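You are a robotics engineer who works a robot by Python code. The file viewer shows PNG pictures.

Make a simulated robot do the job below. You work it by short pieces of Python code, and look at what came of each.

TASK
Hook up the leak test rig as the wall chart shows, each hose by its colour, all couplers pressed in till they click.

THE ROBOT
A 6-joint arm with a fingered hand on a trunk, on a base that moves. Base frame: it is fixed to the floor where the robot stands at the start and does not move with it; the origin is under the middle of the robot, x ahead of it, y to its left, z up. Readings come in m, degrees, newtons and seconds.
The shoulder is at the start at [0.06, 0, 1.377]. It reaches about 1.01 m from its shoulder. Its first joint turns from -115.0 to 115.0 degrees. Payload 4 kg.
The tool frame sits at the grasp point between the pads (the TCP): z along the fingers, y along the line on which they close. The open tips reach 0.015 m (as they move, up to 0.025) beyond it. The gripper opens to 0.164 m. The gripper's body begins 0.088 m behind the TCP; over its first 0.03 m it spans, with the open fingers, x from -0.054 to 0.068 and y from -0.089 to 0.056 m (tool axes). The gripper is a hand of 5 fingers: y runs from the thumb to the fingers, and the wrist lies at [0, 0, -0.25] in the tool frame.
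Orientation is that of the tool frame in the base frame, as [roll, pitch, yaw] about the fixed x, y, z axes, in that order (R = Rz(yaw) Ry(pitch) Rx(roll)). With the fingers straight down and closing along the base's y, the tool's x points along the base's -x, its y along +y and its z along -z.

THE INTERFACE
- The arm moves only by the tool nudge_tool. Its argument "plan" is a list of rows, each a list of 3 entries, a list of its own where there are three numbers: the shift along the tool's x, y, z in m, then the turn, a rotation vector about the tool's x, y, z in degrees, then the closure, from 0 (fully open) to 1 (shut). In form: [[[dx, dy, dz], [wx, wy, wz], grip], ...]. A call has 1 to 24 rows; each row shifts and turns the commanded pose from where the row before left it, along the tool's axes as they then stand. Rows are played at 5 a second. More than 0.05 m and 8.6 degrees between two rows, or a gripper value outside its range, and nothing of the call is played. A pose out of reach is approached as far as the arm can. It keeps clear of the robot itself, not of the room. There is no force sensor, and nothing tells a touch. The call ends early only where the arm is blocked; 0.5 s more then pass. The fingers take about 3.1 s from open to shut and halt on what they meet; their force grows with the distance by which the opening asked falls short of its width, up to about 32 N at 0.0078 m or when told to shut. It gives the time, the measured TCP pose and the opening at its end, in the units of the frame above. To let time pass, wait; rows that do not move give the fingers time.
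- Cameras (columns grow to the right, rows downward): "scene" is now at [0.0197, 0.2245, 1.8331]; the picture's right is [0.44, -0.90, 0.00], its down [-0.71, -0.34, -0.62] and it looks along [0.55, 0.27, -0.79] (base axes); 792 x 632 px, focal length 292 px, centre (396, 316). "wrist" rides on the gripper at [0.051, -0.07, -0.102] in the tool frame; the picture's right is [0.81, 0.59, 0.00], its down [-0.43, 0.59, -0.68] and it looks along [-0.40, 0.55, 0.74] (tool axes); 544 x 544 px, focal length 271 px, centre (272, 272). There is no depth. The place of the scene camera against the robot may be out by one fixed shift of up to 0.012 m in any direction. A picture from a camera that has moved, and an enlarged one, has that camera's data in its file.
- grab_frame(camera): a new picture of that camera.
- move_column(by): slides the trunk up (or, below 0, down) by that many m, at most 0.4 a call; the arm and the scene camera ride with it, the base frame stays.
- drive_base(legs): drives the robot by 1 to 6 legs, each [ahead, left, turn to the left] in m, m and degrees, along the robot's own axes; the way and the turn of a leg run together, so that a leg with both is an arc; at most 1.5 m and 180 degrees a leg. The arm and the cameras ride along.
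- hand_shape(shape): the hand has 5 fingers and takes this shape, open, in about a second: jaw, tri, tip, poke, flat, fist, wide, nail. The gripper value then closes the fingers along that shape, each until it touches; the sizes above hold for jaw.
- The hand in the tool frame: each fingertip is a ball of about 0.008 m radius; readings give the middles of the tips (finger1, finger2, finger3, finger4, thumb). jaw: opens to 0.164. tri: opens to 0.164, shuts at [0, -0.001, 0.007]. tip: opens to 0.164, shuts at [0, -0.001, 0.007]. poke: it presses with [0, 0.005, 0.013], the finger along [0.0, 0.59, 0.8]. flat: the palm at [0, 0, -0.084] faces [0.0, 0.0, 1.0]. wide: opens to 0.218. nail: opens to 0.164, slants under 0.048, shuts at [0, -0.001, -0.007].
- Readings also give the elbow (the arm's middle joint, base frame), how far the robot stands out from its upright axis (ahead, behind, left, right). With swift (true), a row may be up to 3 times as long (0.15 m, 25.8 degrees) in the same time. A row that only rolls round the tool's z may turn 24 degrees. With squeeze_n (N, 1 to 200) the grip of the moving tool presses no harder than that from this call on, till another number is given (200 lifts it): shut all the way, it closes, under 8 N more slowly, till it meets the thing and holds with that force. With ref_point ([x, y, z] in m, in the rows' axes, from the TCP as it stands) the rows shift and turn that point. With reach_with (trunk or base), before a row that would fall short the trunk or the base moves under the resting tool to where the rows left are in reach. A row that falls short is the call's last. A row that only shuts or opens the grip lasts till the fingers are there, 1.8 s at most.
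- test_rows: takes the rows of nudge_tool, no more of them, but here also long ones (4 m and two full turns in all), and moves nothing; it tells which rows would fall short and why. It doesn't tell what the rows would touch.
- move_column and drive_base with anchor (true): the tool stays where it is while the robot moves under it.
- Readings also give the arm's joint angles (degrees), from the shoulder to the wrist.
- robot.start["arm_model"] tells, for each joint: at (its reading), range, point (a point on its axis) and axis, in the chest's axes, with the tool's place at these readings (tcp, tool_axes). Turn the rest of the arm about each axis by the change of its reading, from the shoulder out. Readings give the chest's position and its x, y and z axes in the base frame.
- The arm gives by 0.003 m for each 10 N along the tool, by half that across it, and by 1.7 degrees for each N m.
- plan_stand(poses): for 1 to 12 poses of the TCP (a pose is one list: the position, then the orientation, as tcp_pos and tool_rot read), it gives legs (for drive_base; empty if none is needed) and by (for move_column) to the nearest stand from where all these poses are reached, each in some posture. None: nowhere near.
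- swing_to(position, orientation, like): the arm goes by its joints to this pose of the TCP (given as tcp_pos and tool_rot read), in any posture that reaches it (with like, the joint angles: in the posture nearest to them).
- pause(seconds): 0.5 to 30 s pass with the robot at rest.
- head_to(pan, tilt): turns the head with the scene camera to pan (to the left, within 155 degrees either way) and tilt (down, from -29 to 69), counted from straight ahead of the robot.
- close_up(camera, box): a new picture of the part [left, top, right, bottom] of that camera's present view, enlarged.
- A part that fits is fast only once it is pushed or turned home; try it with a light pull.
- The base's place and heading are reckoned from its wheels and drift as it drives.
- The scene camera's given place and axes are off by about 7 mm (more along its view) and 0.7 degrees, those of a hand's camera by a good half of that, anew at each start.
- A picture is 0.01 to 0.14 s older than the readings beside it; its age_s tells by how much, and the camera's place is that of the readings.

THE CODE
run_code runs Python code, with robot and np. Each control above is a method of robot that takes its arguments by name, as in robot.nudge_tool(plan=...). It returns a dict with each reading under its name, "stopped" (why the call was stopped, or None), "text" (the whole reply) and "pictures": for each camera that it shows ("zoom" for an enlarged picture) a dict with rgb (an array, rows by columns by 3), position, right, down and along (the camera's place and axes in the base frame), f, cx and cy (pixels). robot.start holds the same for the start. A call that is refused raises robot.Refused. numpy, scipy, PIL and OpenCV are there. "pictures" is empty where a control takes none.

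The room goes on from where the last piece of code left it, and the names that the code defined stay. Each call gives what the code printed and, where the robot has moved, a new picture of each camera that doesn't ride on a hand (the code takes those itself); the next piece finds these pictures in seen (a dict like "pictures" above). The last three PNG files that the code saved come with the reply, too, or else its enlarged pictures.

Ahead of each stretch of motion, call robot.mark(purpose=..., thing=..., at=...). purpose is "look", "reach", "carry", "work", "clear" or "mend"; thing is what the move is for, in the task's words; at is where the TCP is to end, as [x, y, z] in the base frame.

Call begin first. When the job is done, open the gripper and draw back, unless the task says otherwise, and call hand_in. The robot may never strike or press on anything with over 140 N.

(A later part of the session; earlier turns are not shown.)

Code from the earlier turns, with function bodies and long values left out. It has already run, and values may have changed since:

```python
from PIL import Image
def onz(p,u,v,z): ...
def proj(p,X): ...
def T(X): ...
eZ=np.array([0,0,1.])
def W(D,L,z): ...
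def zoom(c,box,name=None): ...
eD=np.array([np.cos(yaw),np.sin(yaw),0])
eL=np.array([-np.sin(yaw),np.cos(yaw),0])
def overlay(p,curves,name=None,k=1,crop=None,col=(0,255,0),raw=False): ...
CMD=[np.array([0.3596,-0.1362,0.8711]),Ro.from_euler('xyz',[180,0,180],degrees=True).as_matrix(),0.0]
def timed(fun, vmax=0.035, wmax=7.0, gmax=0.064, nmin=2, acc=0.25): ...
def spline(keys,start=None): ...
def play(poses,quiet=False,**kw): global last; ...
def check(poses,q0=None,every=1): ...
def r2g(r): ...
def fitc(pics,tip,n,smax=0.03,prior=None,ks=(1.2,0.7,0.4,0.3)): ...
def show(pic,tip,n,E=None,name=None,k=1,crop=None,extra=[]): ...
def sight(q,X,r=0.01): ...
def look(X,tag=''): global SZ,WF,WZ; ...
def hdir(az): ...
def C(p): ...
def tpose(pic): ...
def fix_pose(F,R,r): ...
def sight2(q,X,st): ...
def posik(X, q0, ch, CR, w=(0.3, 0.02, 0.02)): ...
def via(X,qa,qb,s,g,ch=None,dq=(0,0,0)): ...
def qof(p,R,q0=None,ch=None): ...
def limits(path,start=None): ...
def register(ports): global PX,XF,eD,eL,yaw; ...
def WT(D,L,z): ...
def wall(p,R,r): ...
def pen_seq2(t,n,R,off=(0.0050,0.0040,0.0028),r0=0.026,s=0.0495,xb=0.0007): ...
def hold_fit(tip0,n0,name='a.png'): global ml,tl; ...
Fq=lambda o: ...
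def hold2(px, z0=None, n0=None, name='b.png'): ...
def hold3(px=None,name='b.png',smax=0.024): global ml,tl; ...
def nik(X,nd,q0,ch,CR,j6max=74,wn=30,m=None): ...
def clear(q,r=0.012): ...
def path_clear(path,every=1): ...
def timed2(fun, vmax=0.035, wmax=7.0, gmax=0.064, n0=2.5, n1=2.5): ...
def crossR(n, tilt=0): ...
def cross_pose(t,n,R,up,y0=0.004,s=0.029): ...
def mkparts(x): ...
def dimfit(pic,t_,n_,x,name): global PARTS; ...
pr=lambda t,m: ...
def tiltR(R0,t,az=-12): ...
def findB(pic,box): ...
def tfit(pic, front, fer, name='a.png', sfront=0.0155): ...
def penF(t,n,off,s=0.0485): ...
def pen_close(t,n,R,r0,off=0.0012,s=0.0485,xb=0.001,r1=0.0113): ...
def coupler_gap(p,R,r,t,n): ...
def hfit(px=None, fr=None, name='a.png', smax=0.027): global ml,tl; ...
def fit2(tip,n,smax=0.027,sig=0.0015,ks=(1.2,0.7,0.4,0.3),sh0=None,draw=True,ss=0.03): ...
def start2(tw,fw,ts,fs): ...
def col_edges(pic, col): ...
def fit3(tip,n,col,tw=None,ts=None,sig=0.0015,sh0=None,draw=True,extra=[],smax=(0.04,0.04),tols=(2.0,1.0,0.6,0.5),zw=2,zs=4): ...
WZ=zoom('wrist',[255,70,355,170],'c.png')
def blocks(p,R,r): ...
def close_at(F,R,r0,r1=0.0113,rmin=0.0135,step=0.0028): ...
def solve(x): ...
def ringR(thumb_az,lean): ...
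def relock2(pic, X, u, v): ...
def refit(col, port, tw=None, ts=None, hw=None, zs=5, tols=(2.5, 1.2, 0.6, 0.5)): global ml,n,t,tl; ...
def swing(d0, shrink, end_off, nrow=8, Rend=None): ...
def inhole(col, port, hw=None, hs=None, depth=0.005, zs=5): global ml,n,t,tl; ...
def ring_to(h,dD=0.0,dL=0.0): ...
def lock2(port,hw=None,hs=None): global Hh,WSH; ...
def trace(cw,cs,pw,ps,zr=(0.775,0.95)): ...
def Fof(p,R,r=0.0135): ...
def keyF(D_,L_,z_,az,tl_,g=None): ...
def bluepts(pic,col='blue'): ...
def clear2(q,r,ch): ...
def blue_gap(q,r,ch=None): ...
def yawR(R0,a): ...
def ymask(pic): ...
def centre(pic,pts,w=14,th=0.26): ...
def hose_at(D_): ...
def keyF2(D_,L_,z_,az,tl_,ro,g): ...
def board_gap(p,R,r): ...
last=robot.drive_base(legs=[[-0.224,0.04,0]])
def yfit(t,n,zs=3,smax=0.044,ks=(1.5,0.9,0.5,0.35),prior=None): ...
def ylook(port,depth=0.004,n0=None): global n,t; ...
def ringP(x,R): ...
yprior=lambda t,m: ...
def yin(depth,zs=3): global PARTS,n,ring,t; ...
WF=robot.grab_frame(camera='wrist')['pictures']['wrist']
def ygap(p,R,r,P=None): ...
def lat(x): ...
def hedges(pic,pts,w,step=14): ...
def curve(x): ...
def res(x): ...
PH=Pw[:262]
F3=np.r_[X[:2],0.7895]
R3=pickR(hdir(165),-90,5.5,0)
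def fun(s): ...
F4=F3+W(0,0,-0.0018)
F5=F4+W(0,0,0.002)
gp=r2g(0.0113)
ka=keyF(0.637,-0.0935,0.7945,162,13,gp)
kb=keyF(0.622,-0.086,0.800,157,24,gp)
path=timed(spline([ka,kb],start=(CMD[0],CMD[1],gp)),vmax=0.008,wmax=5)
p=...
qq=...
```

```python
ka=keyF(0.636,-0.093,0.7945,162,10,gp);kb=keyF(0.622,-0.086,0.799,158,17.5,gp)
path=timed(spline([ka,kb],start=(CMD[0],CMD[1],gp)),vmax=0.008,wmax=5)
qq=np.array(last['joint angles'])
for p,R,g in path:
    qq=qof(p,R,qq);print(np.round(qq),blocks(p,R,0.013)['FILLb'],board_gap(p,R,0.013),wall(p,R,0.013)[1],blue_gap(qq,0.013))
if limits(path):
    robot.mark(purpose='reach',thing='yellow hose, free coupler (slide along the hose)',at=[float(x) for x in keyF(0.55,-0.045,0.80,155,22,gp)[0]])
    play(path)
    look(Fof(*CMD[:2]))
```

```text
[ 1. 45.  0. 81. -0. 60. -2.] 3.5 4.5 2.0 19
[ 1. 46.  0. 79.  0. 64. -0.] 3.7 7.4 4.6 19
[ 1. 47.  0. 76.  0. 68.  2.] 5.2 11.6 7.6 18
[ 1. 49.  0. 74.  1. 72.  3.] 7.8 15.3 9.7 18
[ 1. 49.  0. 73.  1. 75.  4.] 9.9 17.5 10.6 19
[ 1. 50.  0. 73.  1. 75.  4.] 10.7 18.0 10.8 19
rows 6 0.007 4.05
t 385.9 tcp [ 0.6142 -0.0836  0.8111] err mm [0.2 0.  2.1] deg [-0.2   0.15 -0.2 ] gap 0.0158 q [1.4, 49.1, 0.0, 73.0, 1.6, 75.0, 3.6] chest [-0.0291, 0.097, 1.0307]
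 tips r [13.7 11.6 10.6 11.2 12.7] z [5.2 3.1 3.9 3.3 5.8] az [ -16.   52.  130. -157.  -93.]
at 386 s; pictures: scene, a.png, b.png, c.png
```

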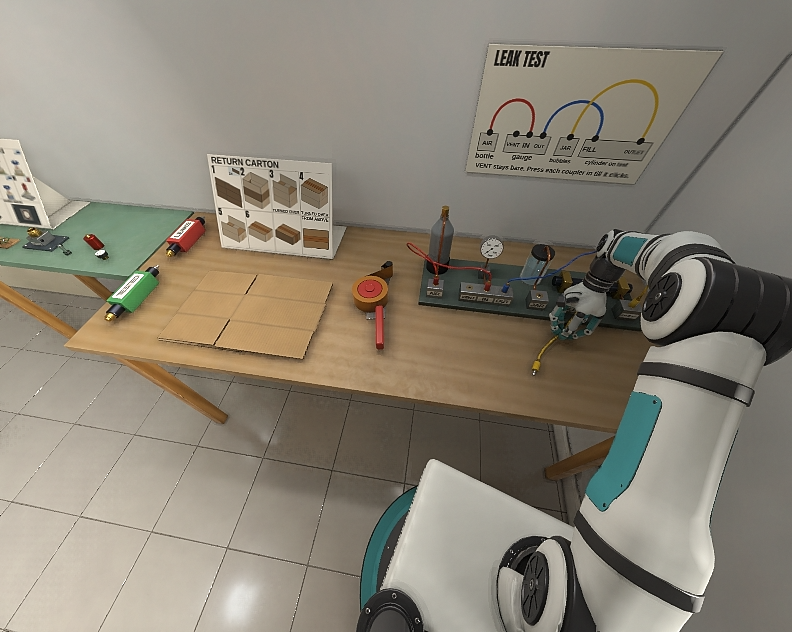

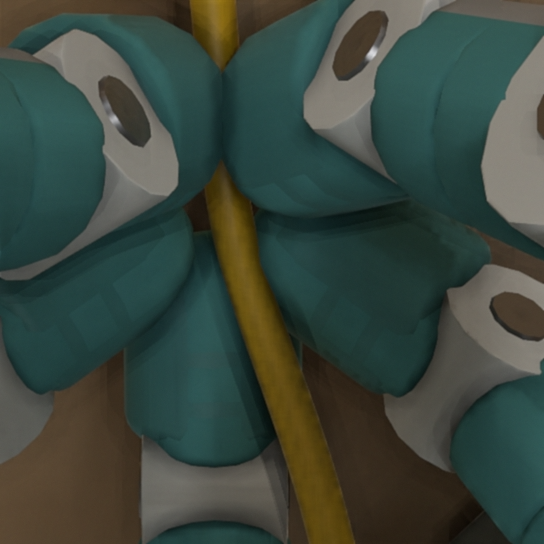

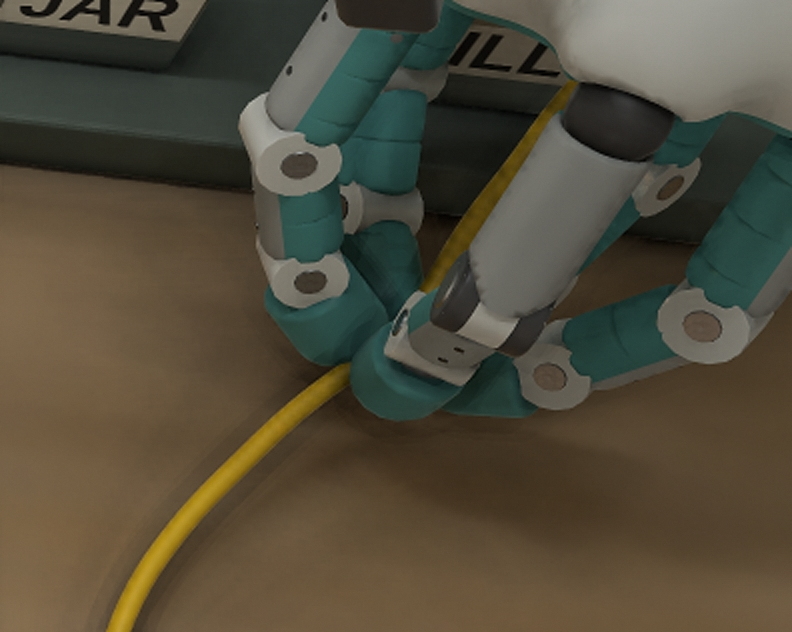

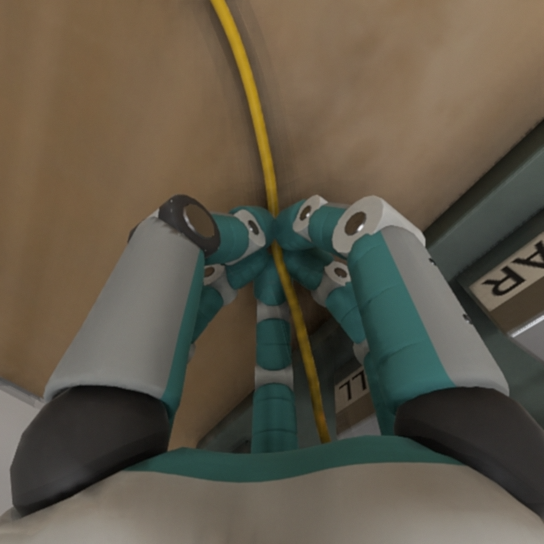

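```python
gl=r2g(0.0162)
play([(CMD[0].copy(),CMD[1].copy(),gl)])
look(Fof(*CMD[:2]))
S=robot.grab_frame(camera='scene')['pictures']['scene'];u,v=proj(C(S),W(0.56,-0.04,0.80));SZ=zoom('scene',[u-50,v-40,u+50,v+40],'b.png')
```

```text
t 386.6 tcp [ 0.6143 -0.0834  0.811 ] err mm [0.3 0.2 2. ] deg [-0.2   0.21 -0.32] gap 0.0161 q [1.4, 49.1, 0.0, 73.0, 1.6, 75.0, 3.6] chest [-0.0291, 0.097, 1.0307]
 tips r [15.5 14.6 15.  14.9 15.7] z [6.6 6.3 6.2 6.2 6.1] az [ -16.   54.  127. -159.  -90.]
at 387 s; pictures: scene, a.png, c.png, b.png
```

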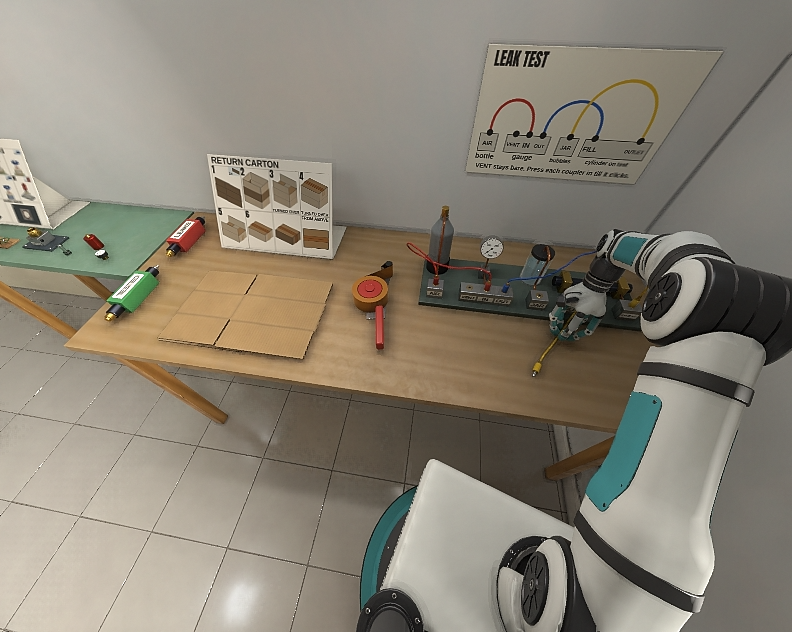

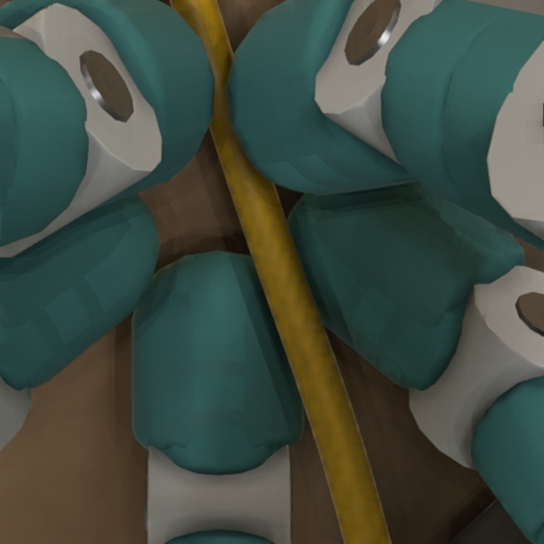

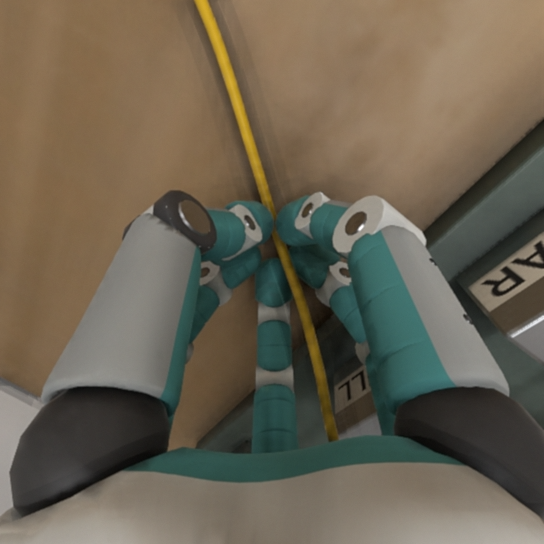

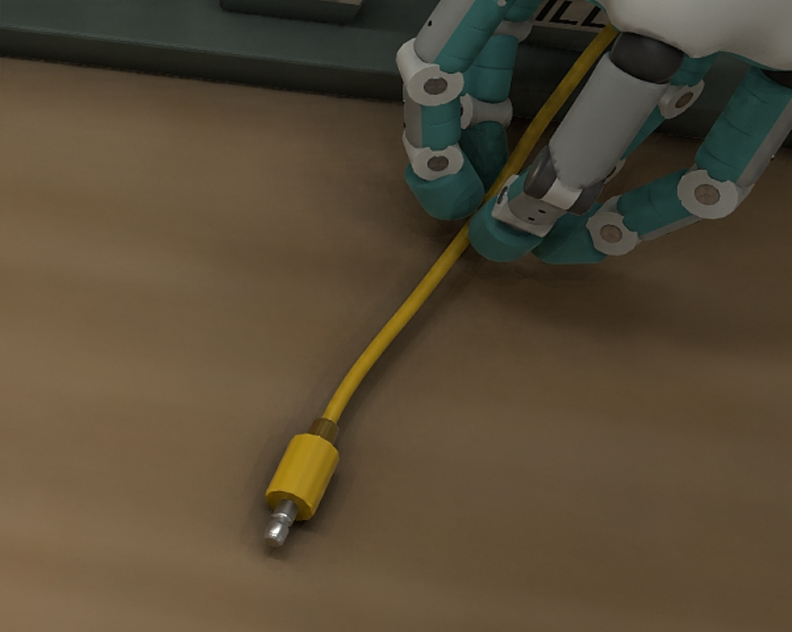

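```python
t,n=tfit(SZ,(289,503),(328,422),'b.png')
fe=t-n*0.052;print('ferrule end',T(fe),'az',np.degrees(np.arctan2(n@eL,n@eD)))
cs=C(SZ)
for px in [(345,392),(375,350),(410,308),(445,262)]: print(T(onz(cs,*px,0.784)))
pW,RW=tpose(WZ);print('F',T(Fof(pW,RW,0.015)),'ring',T(pW+RW@np.mean(last['fingertips'],0)),'Fcmd',T(Fof(*CMD[:2])))
```

```text
len 0.054
tip [0.4739 0.0072 0.7887] axis [-0.8928  0.4493  0.0326] sleeve mid [ 0.4994 -0.0056  0.7878] ferrule [ 0.5168 -0.0144  0.7871] 100
ferrule end [ 0.5204 -0.0162  0.787 ] az 153.28687939269784
[ 0.5372 -0.0261  0.784 ]
[ 0.5558 -0.0387  0.784 ]
[ 0.5751 -0.0534  0.784 ]
[ 0.5967 -0.0687  0.784 ]
F [ 0.6239 -0.0863  0.7997] ring [ 0.6128 -0.0826  0.8041] Fcmd [ 0.622 -0.086  0.799]
at 387 s; pictures: b.png
```

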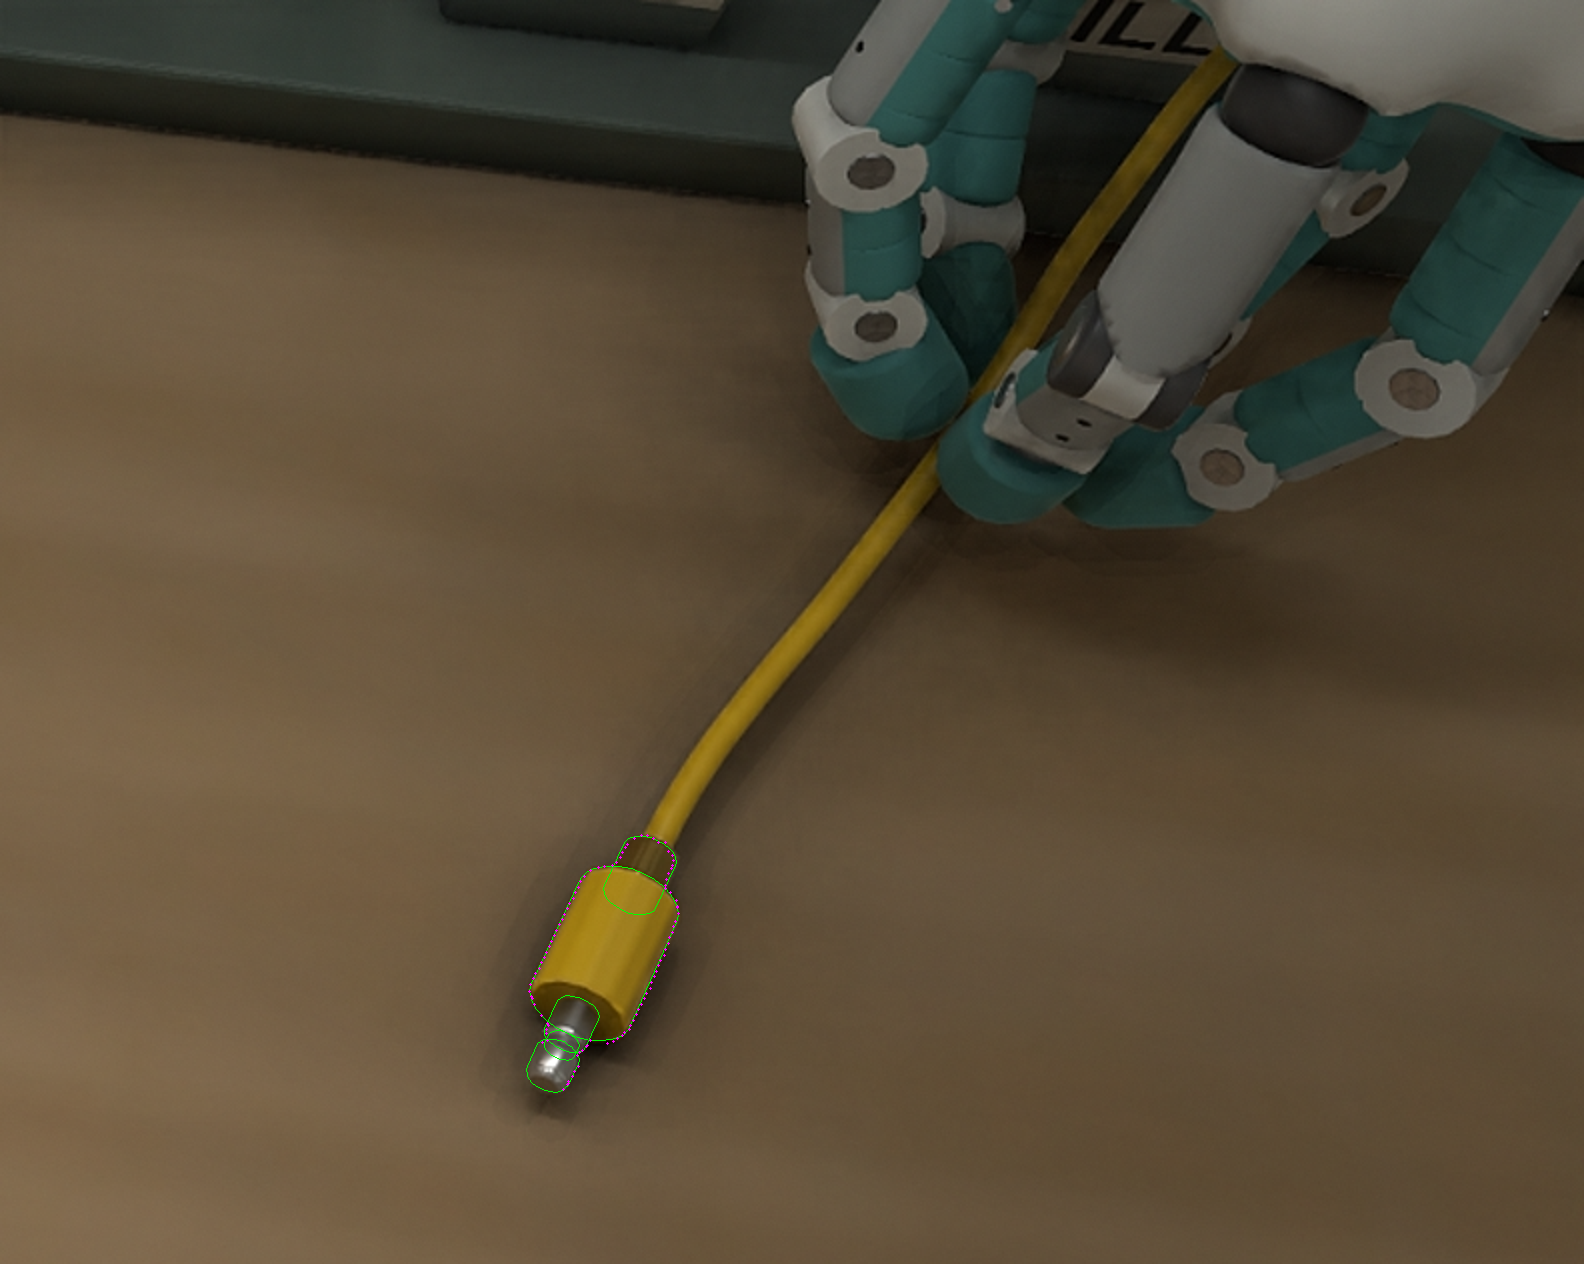

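```python
ka=keyF(0.583,-0.058,0.7975,152,20,gl);kb=keyF(0.5405,-0.027,0.797,151,23,gl)
path=timed(spline([ka,kb]),vmax=0.011,wmax=5)
q=check(path,every=3)
if limits(path):
    robot.mark(purpose='reach',thing='yellow hose, free coupler (slide along the hose)',at=[float(x) for x in kb[0]])
    play(path)
    look(Fof(*CMD[:2])+hdir(153)*0.025)
    S=robot.grab_frame(camera='scene')['pictures']['scene'];u,v=proj(C(S),W(0.53,-0.02,0.80));SZ=zoom('scene',[u-40,v-32,u+40,v+32],'b.png')
```

```text
0 [ 0.6123 -0.0823  0.8089] [ 1. 49. 73.  2. 75.  4.] 0.0 0.9
3 [ 0.5907 -0.0662  0.8081] [ 1. 46. 79.  3. 74.  7.] 0.0 0.9
6 [ 0.5654 -0.0474  0.8078] [ 0. 43. 85.  4. 72. 10.] 0.0 0.9
9 [ 0.5404 -0.029   0.8077] [-0. 40. 90.  5. 71. 10.] 0.0 0.9
11 [ 0.5337 -0.0242  0.8077] [-1. 40. 92.  6. 71. 11.] 0.0 0.9
rows 12 0.011 1.43
t 389.7 tcp [ 0.5325 -0.0263  0.8073] err mm [-1.2 -2.2 -0.4] deg [-0.6   0.05 -0.39] gap 0.0162 q [-0.4, 39.0, 0.0, 92.9, 5.5, 70.0, 10.1] chest [-0.0295, 0.0971, 1.0307]
 tips r [16.4 15.8 16.1 16.4 16.4] z [7.4 7.5 6.9 6.2 7.1] az [ -18.   56.  129. -163.  -90.]
at 390 s; pictures: scene, a.png, c.png, b.png
```

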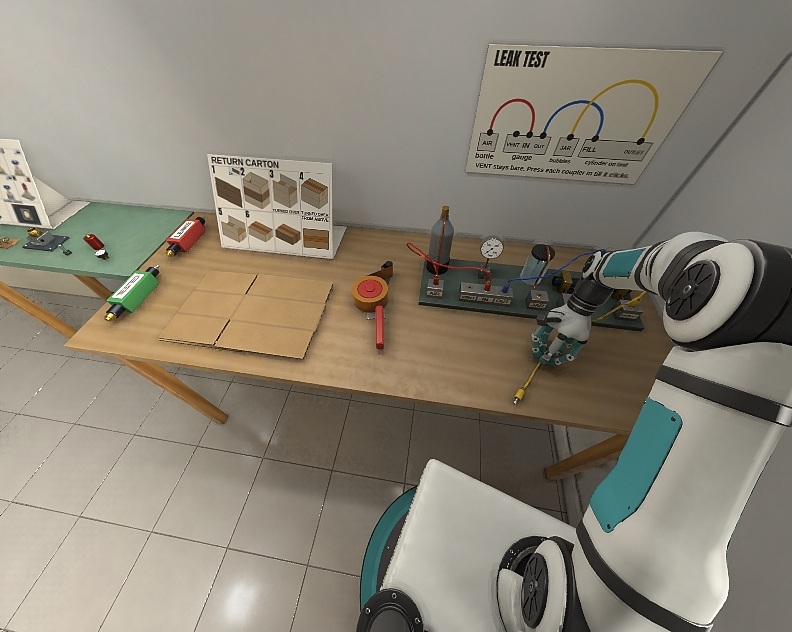

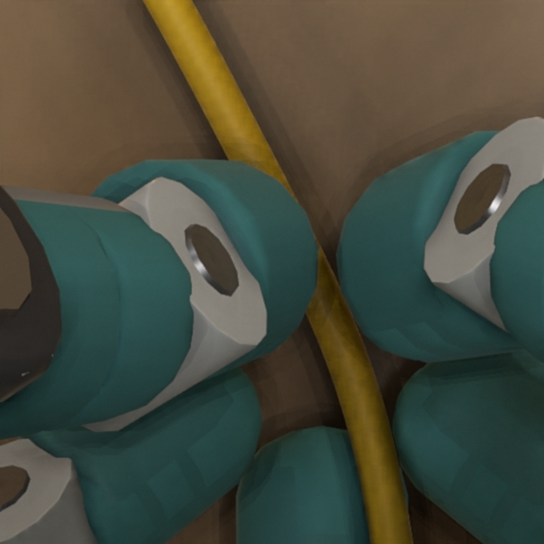

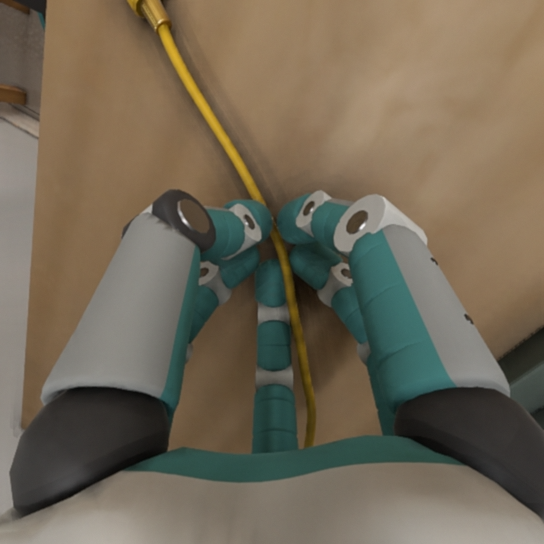

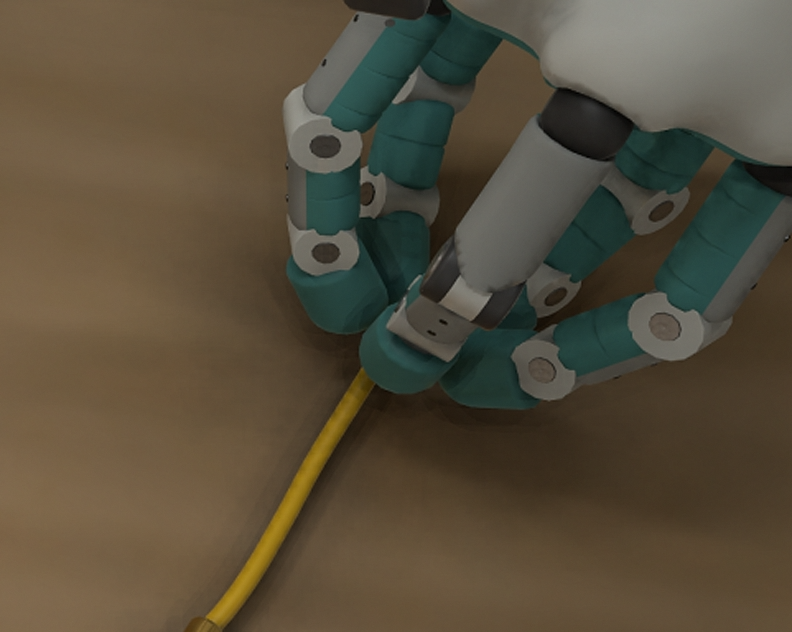

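```python
S=robot.grab_frame(camera='scene')['pictures']['scene']
Z2=zoom('scene',[490,270,670,414],'b.png')
u,v=proj(C(S),W(0.43,0.03,0.79));Z3=zoom('scene',[u-33,v-26.3,u+33,v+26.3],'a.png')
WZ=zoom('wrist',[220,220,440,440],'c.png')
```

```text
at 390 s; pictures: b.png, a.png, c.png
```

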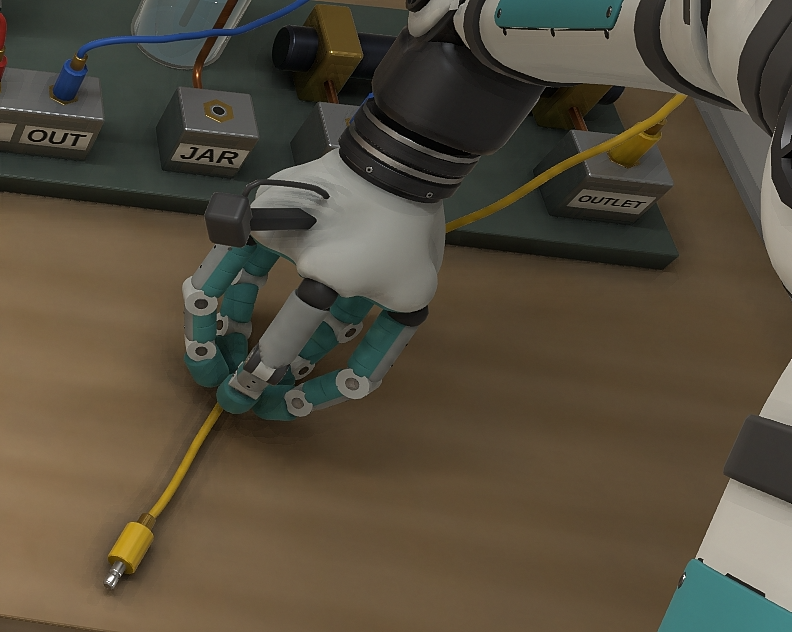

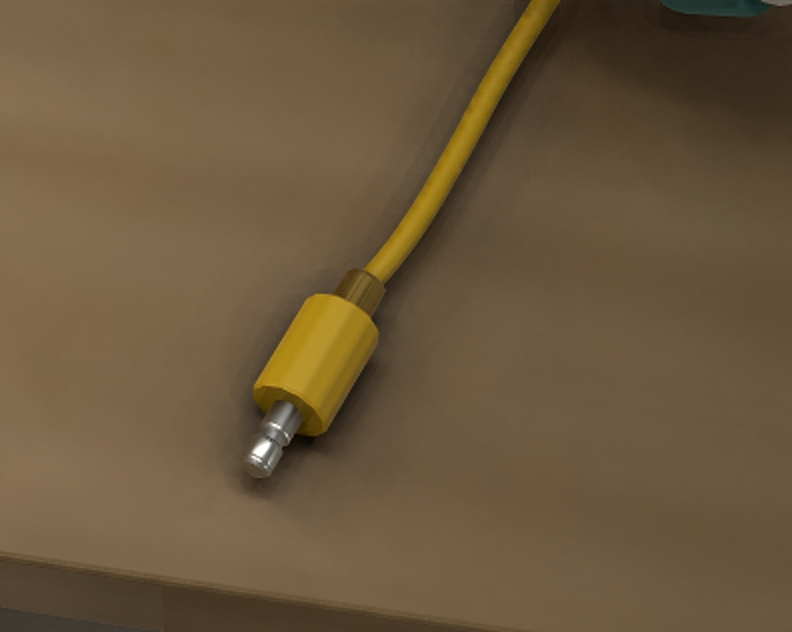

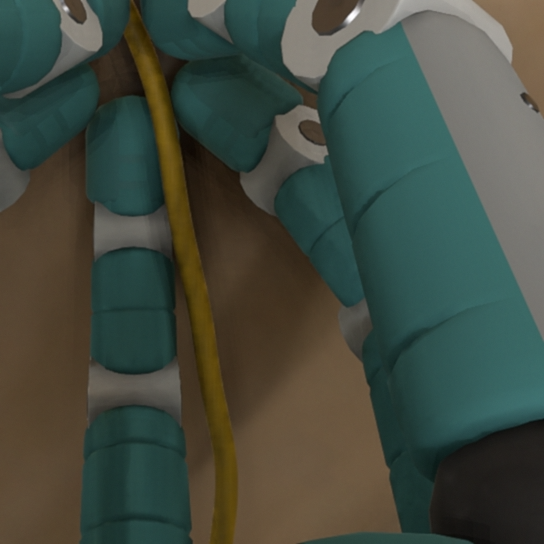

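```python
ka=keyF(0.531,0.012,0.800,135,30,gl);kb=keyF(0.520,0.056,0.802,122,37,gl)
path=timed(spline([ka,kb]),vmax=0.009,wmax=4.5)
q=check(path,every=3);print([wall(p,R,0.016)[1] for p,R,g in path[::2]]);path_clear(path);print(blue_gap(q,0.016),sight(q,kb[0]))
if limits(path) and q[5]<80:
    play(path)
    look(Fof(*CMD[:2]))
    S=robot.grab_frame(camera='scene')['pictures']['scene'];Z2=zoom('scene',[470,270,670,430],'b.png')
```

```text
0 [ 0.5334 -0.0223  0.8079] [-1. 40. 92.  6. 71. 11.] 0.0 0.9
3 [5.293e-01 2.000e-04 8.103e-01] [-0. 40. 92. 11. 73. 18.] 0.0 0.9
6 [0.524  0.0266 0.8123] [-0. 40. 94. 17. 75. 24.] 0.0 0.9
9 [0.5185 0.0525 0.8138] [-0. 39. 96. 23. 75. 28.] 0.0 0.9
11 [0.5169 0.0594 0.8142] [-0. 39. 97. 25. 74. 29.] 0.0 0.9
[np.float64(8.1), np.float64(9.1), np.float64(10.3), np.float64(11.2), np.float64(11.9), np.float64(12.4)]
least clearance mm {'bottle': 280, 'gauge': 191, 'jar': 167, 'cyl': 168, 'AIR': 225, 'IN': 136, 'pipe': 141, 'back': 361, 'right': 280}
103 -0.0009975616375977586
rows 12 0.009 3.84
t 392.4 tcp [0.5159 0.0578 0.8146] err mm [-1.1 -1.6  0.4] deg [-0.2   0.19 -0.08] gap 0.0165 q [-0.1, 38.9, 0.0, 97.5, 24.8, 74.0, 28.3] chest [-0.0295, 0.0971, 1.0307]
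 tips r [16.4 15.8 16.  16.4 16.4] z [7.4 7.5 5.6 6.2 7.1] az [ -18.   56.  122. -163.  -90.]
at 393 s; pictures: scene, a.png, c.png, b.png
```

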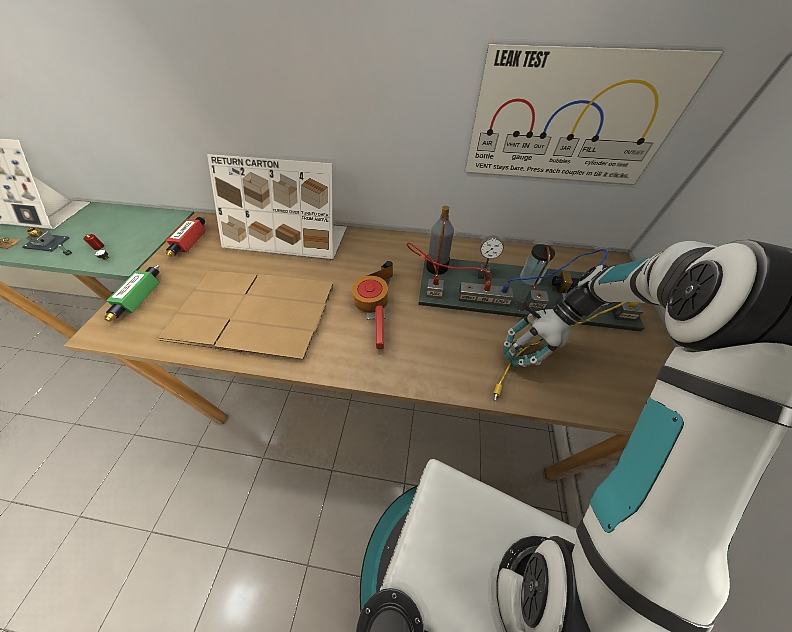

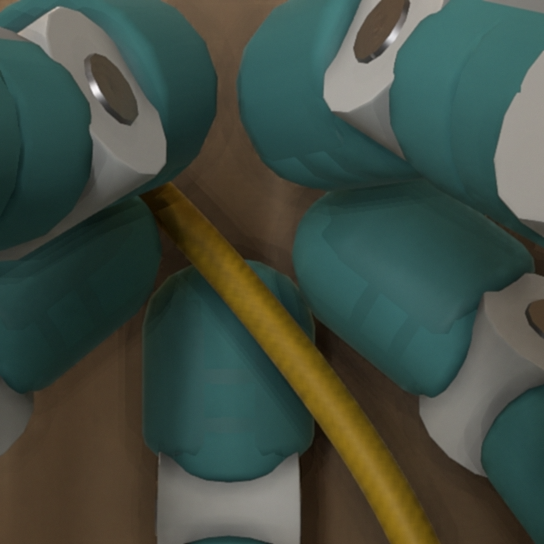

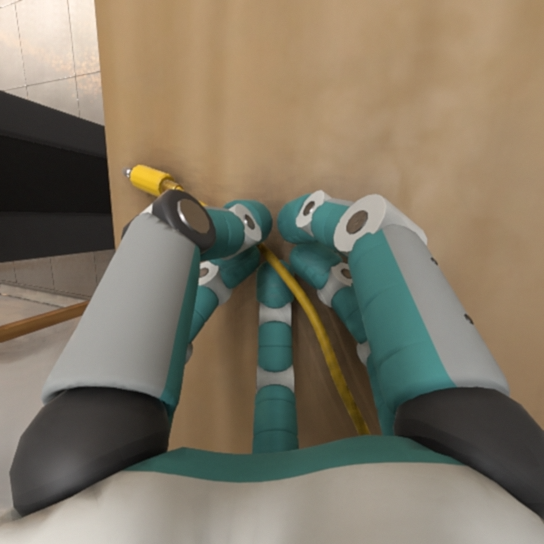

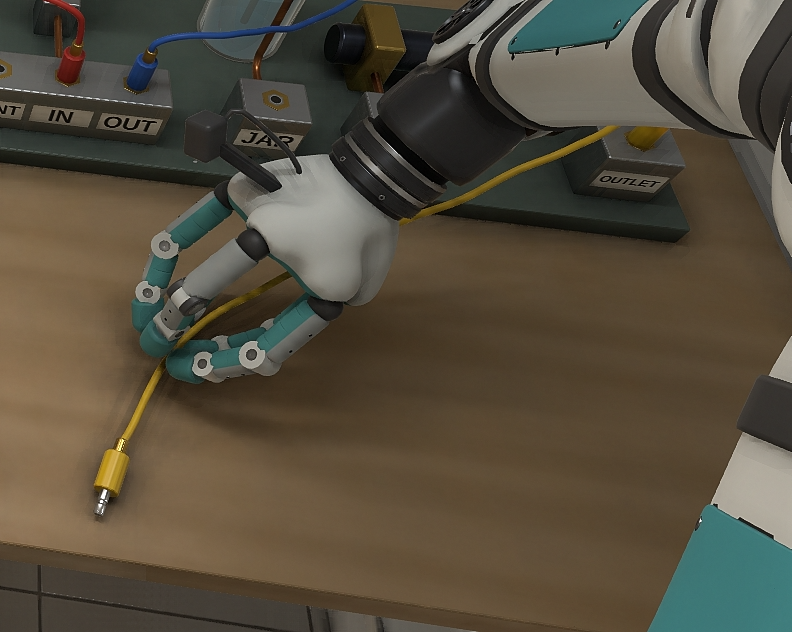

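```python
u,v=proj(C(S),W(0.46,0.075,0.79));Z3=zoom('scene',[u-40,v-32,u+40,v+32],'a.png')
pW,RW=tpose(WZ);ringc=pW+RW@np.mean(last['fingertips'],0);print('ring',T(ringc))
c2=C(Z2);fe=onz(c2,124,440,0.787);tp=onz(c2,99,517,0.788);print(T(fe),T(tp),np.linalg.norm(fe-ringc))
OUTF=W(0.7098,-0.2714,0.8785);print(np.linalg.norm(ringc-OUTF),np.linalg.norm(fe-OUTF))
```

```text
ring [0.5158 0.0616 0.8078]
[0.4475 0.0889 0.787 ] [0.3926 0.1076 0.788 ] 0.07654326300045769
0.39181936151658997 0.4550268852586038
at 393 s; pictures: a.png
```

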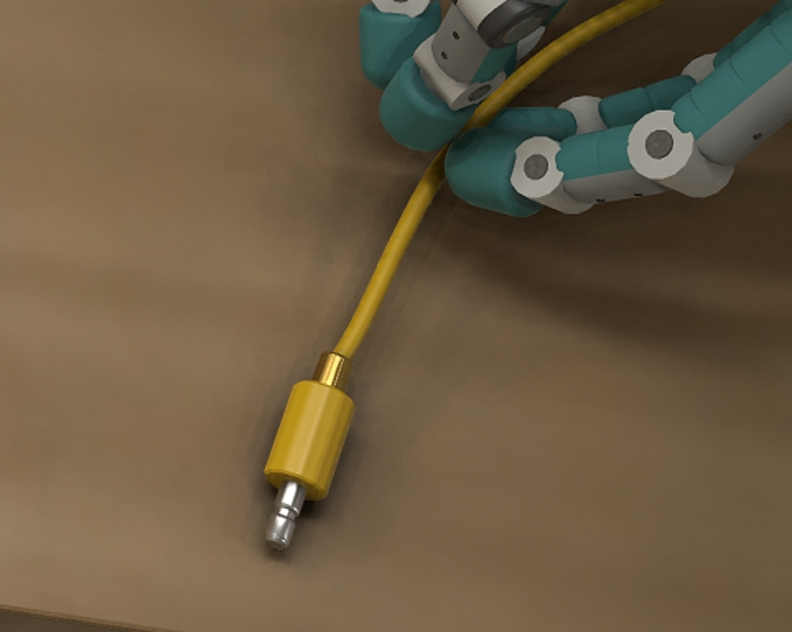

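```python
kb=keyF(0.470,0.082,0.7995,134,36,gl)
path=timed(spline([kb]),vmax=0.008,wmax=4.5)
q=check(path,every=3);print([wall(p,R,0.016)[1] for p,R,g in path[::2]])
if limits(path) and q[5]<80:
    robot.mark(purpose='reach',thing='yellow hose, free coupler (slide along the hose)',at=[float(x) for x in kb[0]])
    play(path)
    look(Fof(*CMD[:2]))
    S=robot.grab_frame(camera='scene')['pictures']['scene'];u,v=proj(C(S),W(0.45,0.085,0.79));SZ=zoom('scene',[u-40,v-32,u+40,v+32],'b.png')
```

```text
0 [0.5155 0.0601 0.8141] [-0. 39. 97. 25. 74. 29.] 0.0 0.9
3 [0.4982 0.0688 0.8132] [ -2.  38. 100.  23.  74.  26.] 0.0 0.9
6 [0.4779 0.0789 0.8122] [ -3.  36. 103.  21.  73.  24.] 0.0 0.9
9 [0.4661 0.0848 0.8116] [ -5.  35. 105.  20.  72.  22.] 0.0 0.9
[np.float64(12.4), np.float64(11.9), np.float64(11.2), np.float64(10.6), np.float64(10.1)]
rows 10 0.008 1.61
t 395.0 tcp [0.4635 0.085  0.8113] err mm [-2.7  0.2 -0.3] deg [-0.3   0.08 -0.23] gap 0.0167 q [-4.4, 34.1, 0.0, 106.3, 20.4, 71.4, 21.9] chest [-0.0294, 0.0977, 1.0311]
 tips r [16.4 15.8 16.5 16.4 16.4] z [7.4 7.5 5.4 6.2 7.1] az [ -18.   56.  128. -163.  -90.]
at 395 s; pictures: scene, a.png, c.png, b.png
```

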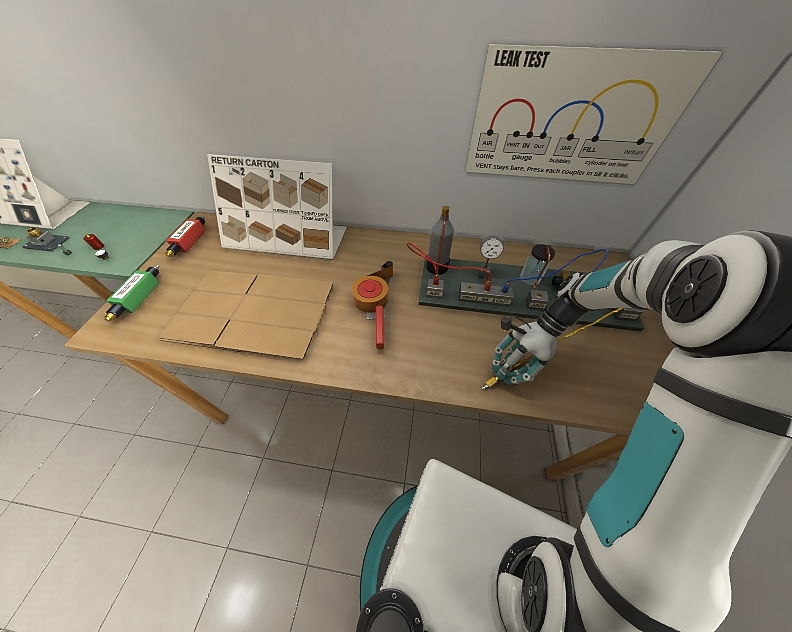

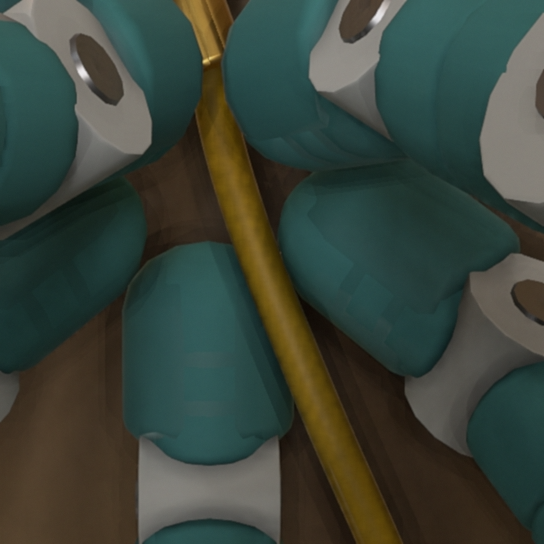

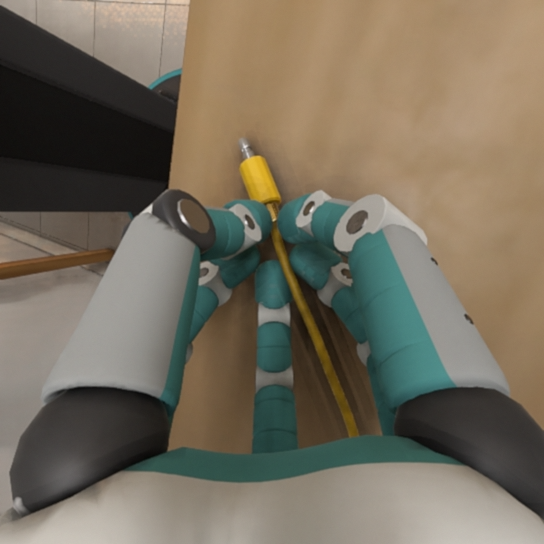

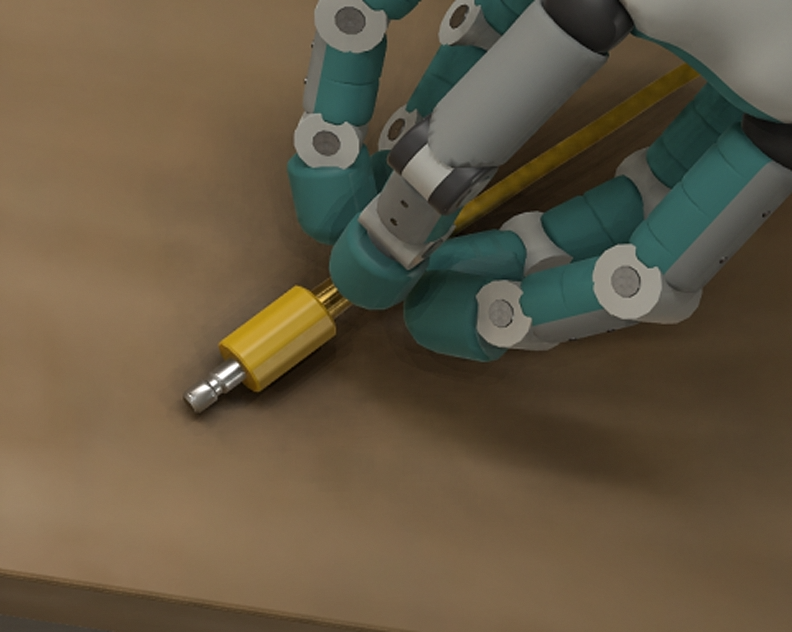

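```python
WZ=zoom('wrist',[205,125,325,245],'a.png')
tw=((244-205)*544/120,(140-125)*544/120);fw=((273-205)*544/120,(221-125)*544/120)
t,n,d=start2(tw,fw,(191,403),(347,290));print(T(t),T(n),T(d)*1000)
t,n,E=fitc([WZ],t,n,smax=0.05,ks=(2,1.2,0.7,0.4))
show(WZ,t,n,E[0],'a.png',2);show(SZ,t,n,None,'b.png',1)
pW,RW=tpose(WZ);ringc=pW+RW@np.mean(last['fingertips'],0);fe=t-n*0.052
print('tip',T(t),'axis',T(n),'ferrule-ring tool',np.round(RW.T@(fe-ringc)*1000,1),'along',round((fe-ringc)@n*1000,1),'dist OUTLET',np.linalg.norm(ringc-OUTF))
```

```text
[0.4232 0.1402 0.7824] [-0.6247  0.7504 -0.216 ] [-1.8 -4.5  0.2]
tip [0.4228 0.1399 0.7829] axis [-0.6379  0.7392 -0.216 ] ferrule-ring tool [ 4.5 -4.4 17.6] along 16.3 dist OUTLET 0.4426663603418029
at 395 s; pictures: a.png, b.png
```

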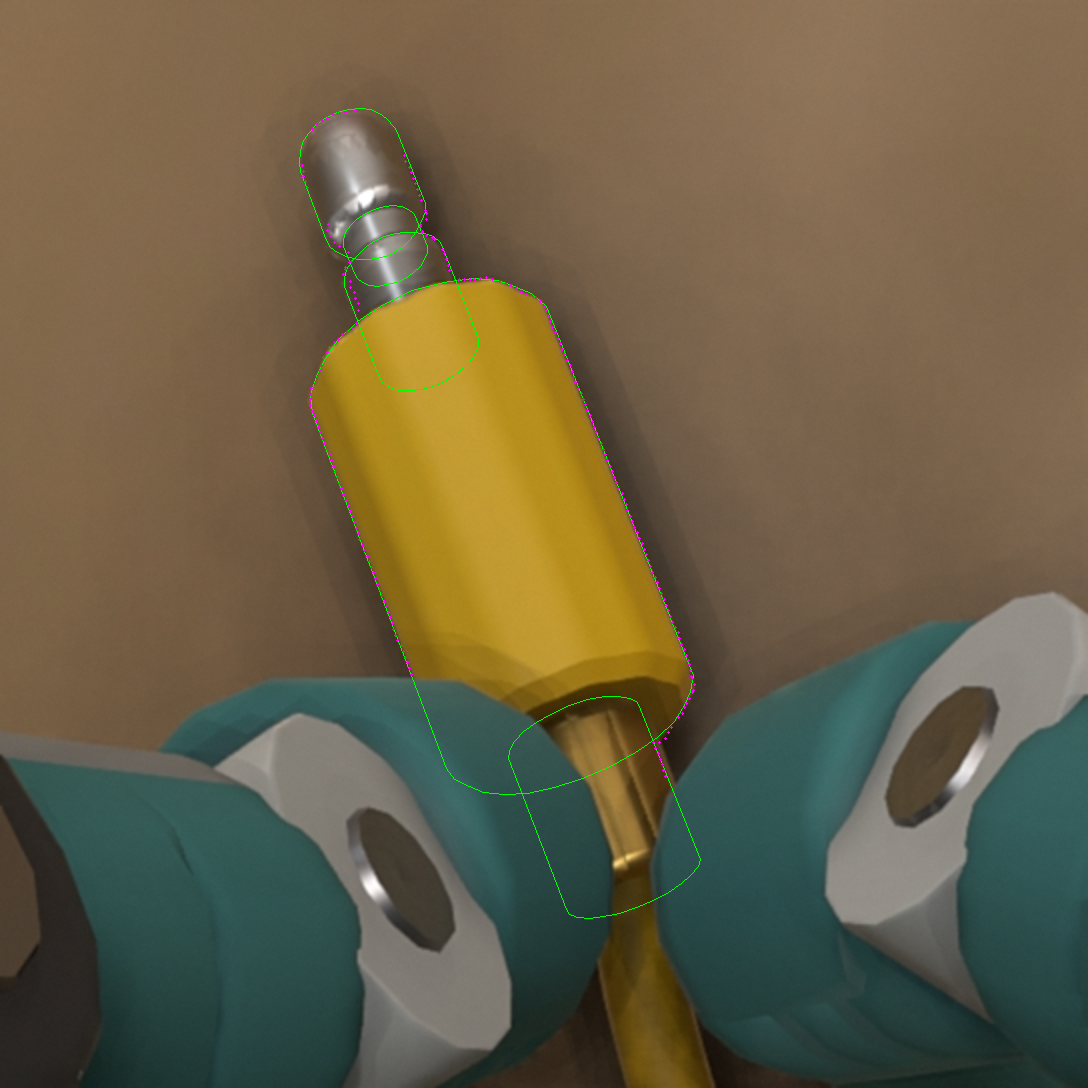

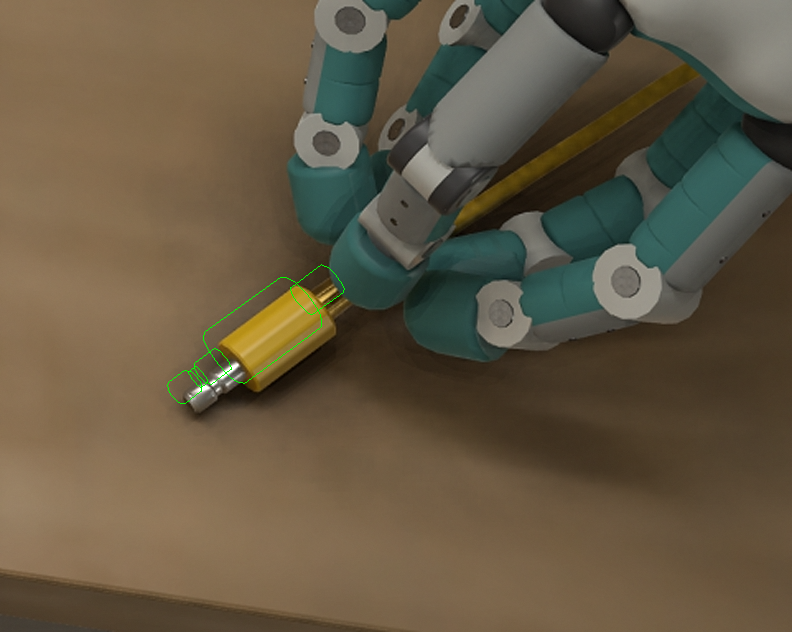

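```python
R=CMD[1].copy();p=CMD[0]+hdir(128)*0.009+eZ*0.0005
path=timed(spline([(p,R,gl)]),vmax=0.005)
if limits(path):
    play(path)
    WZ=zoom('wrist',[205,150,335,280],'a.png')
    pW,RW=tpose(WZ);ringc=pW+RW@np.mean(last['fingertips'],0)
    t,n,E=fitc([WZ],t,n,smax=0.04,ks=(3,2,1.2,0.7,0.4));show(WZ,t,n,E[0],'a.png',2);fe=t-n*0.052
    print('tip',T(t),'axis',T(n),'ferrule-ring tool',np.round(RW.T@(fe-ringc)*1000,1),'along',round((fe-ringc)@n*1000,1),'dist OUTLET',np.linalg.norm(ringc-OUTF))
```

```text
rows 5 0.003 0.0
t 396.3 tcp [0.4591 0.0913 0.8135] err mm [-1.5 -0.6  1.4] deg [-0.3   0.22 -0.21] gap 0.0167 q [-5.0, 33.2, 0.0, 107.4, 20.8, 71.0, 22.3] chest [-0.0295, 0.0977, 1.0311]
 tips r [16.4 17.  17.3 16.4 16.4] z [7.4 7.1 5.9 6.2 7.1] az [ -18.   57.  126. -163.  -90.]
tip [0.4208 0.1469 0.7817] axis [-0.6     0.7663 -0.2299] ferrule-ring tool [ 4.7 -2.8 18.3] along 16.1 dist OUTLET 0.45005351357204443
at 396 s; pictures: scene, a.png
```

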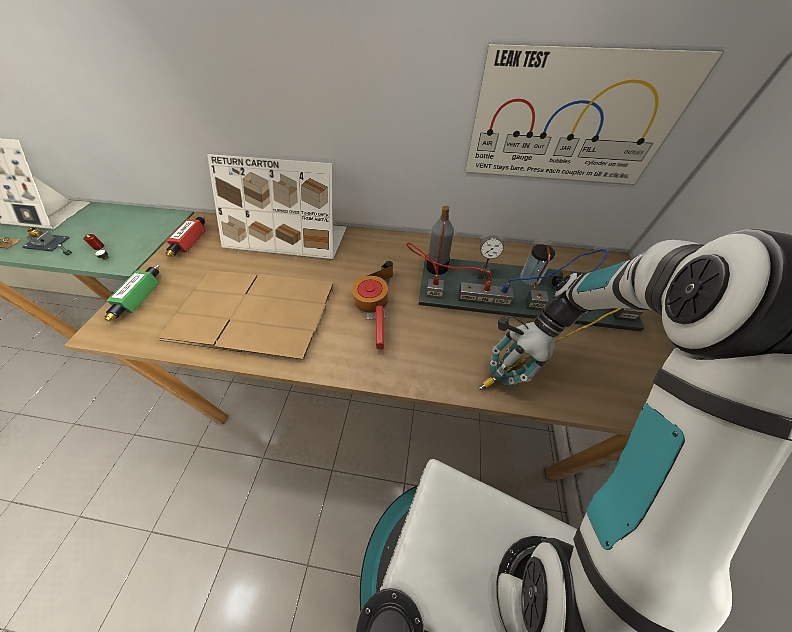

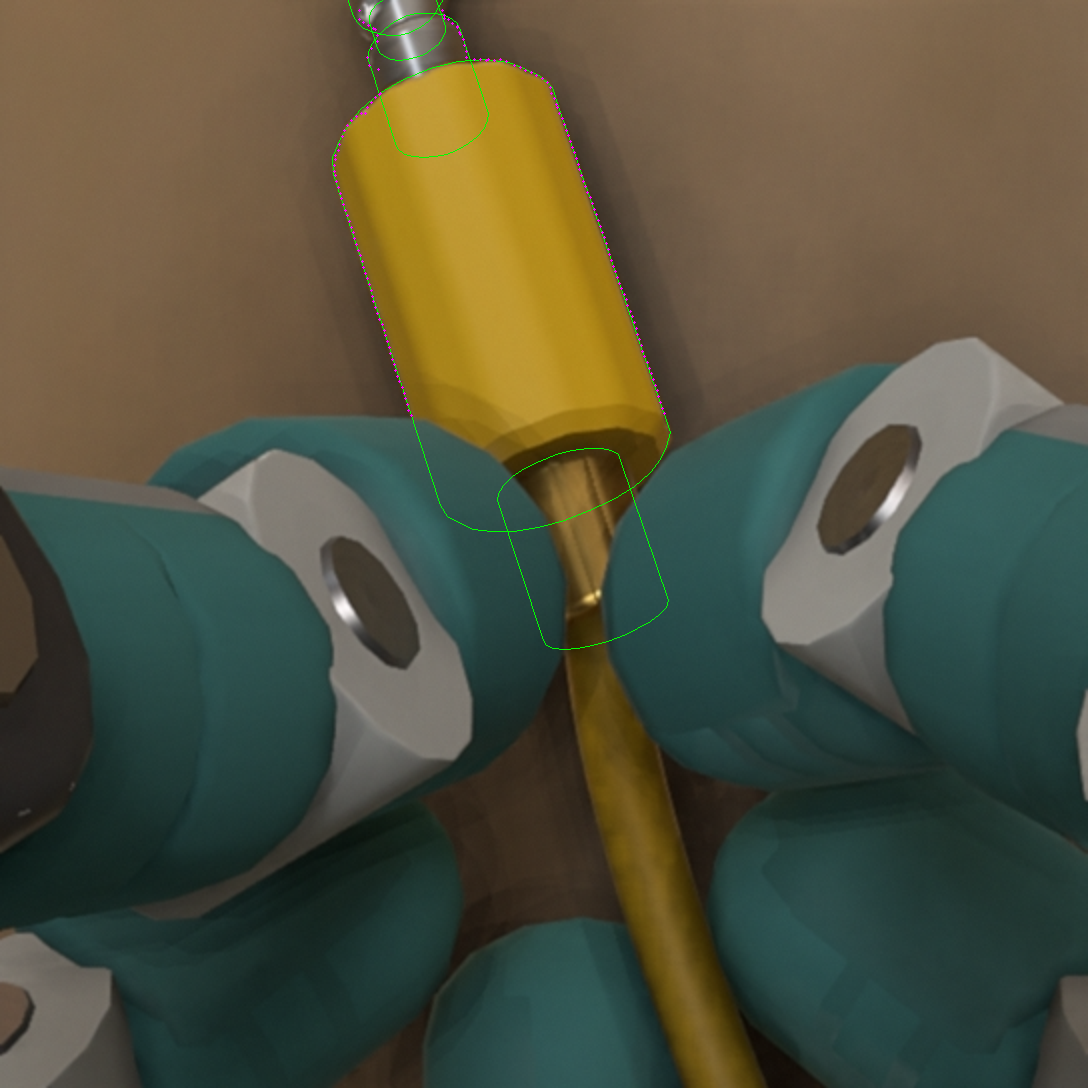

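```python
WF2=robot.grab_frame(camera='wrist')['pictures']['wrist']
a=Image.fromarray(np.asarray(WF['rgb']).astype(np.uint8)).crop((215,170,365,370)).resize((600,800),Image.BICUBIC);b=Image.fromarray(np.asarray(WF2['rgb']).astype(np.uint8)).crop((215,170,365,370)).resize((600,800),Image.BICUBIC)
im=Image.new('RGB',(1200,800));im.paste(a,(0,0));im.paste(b,(600,0));im.save('c.png')
S=robot.grab_frame(camera='scene')['pictures']['scene'];u,v=proj(C(S),W(0.46,0.085,0.80));SZ=zoom('scene',[u-33,v-26.3,u+33,v+26.3],'b.png')
Z2=zoom('scene',[530,260,680,380],'a.png')
```

```text
at 396 s; pictures: c.png, b.png, a.png
```

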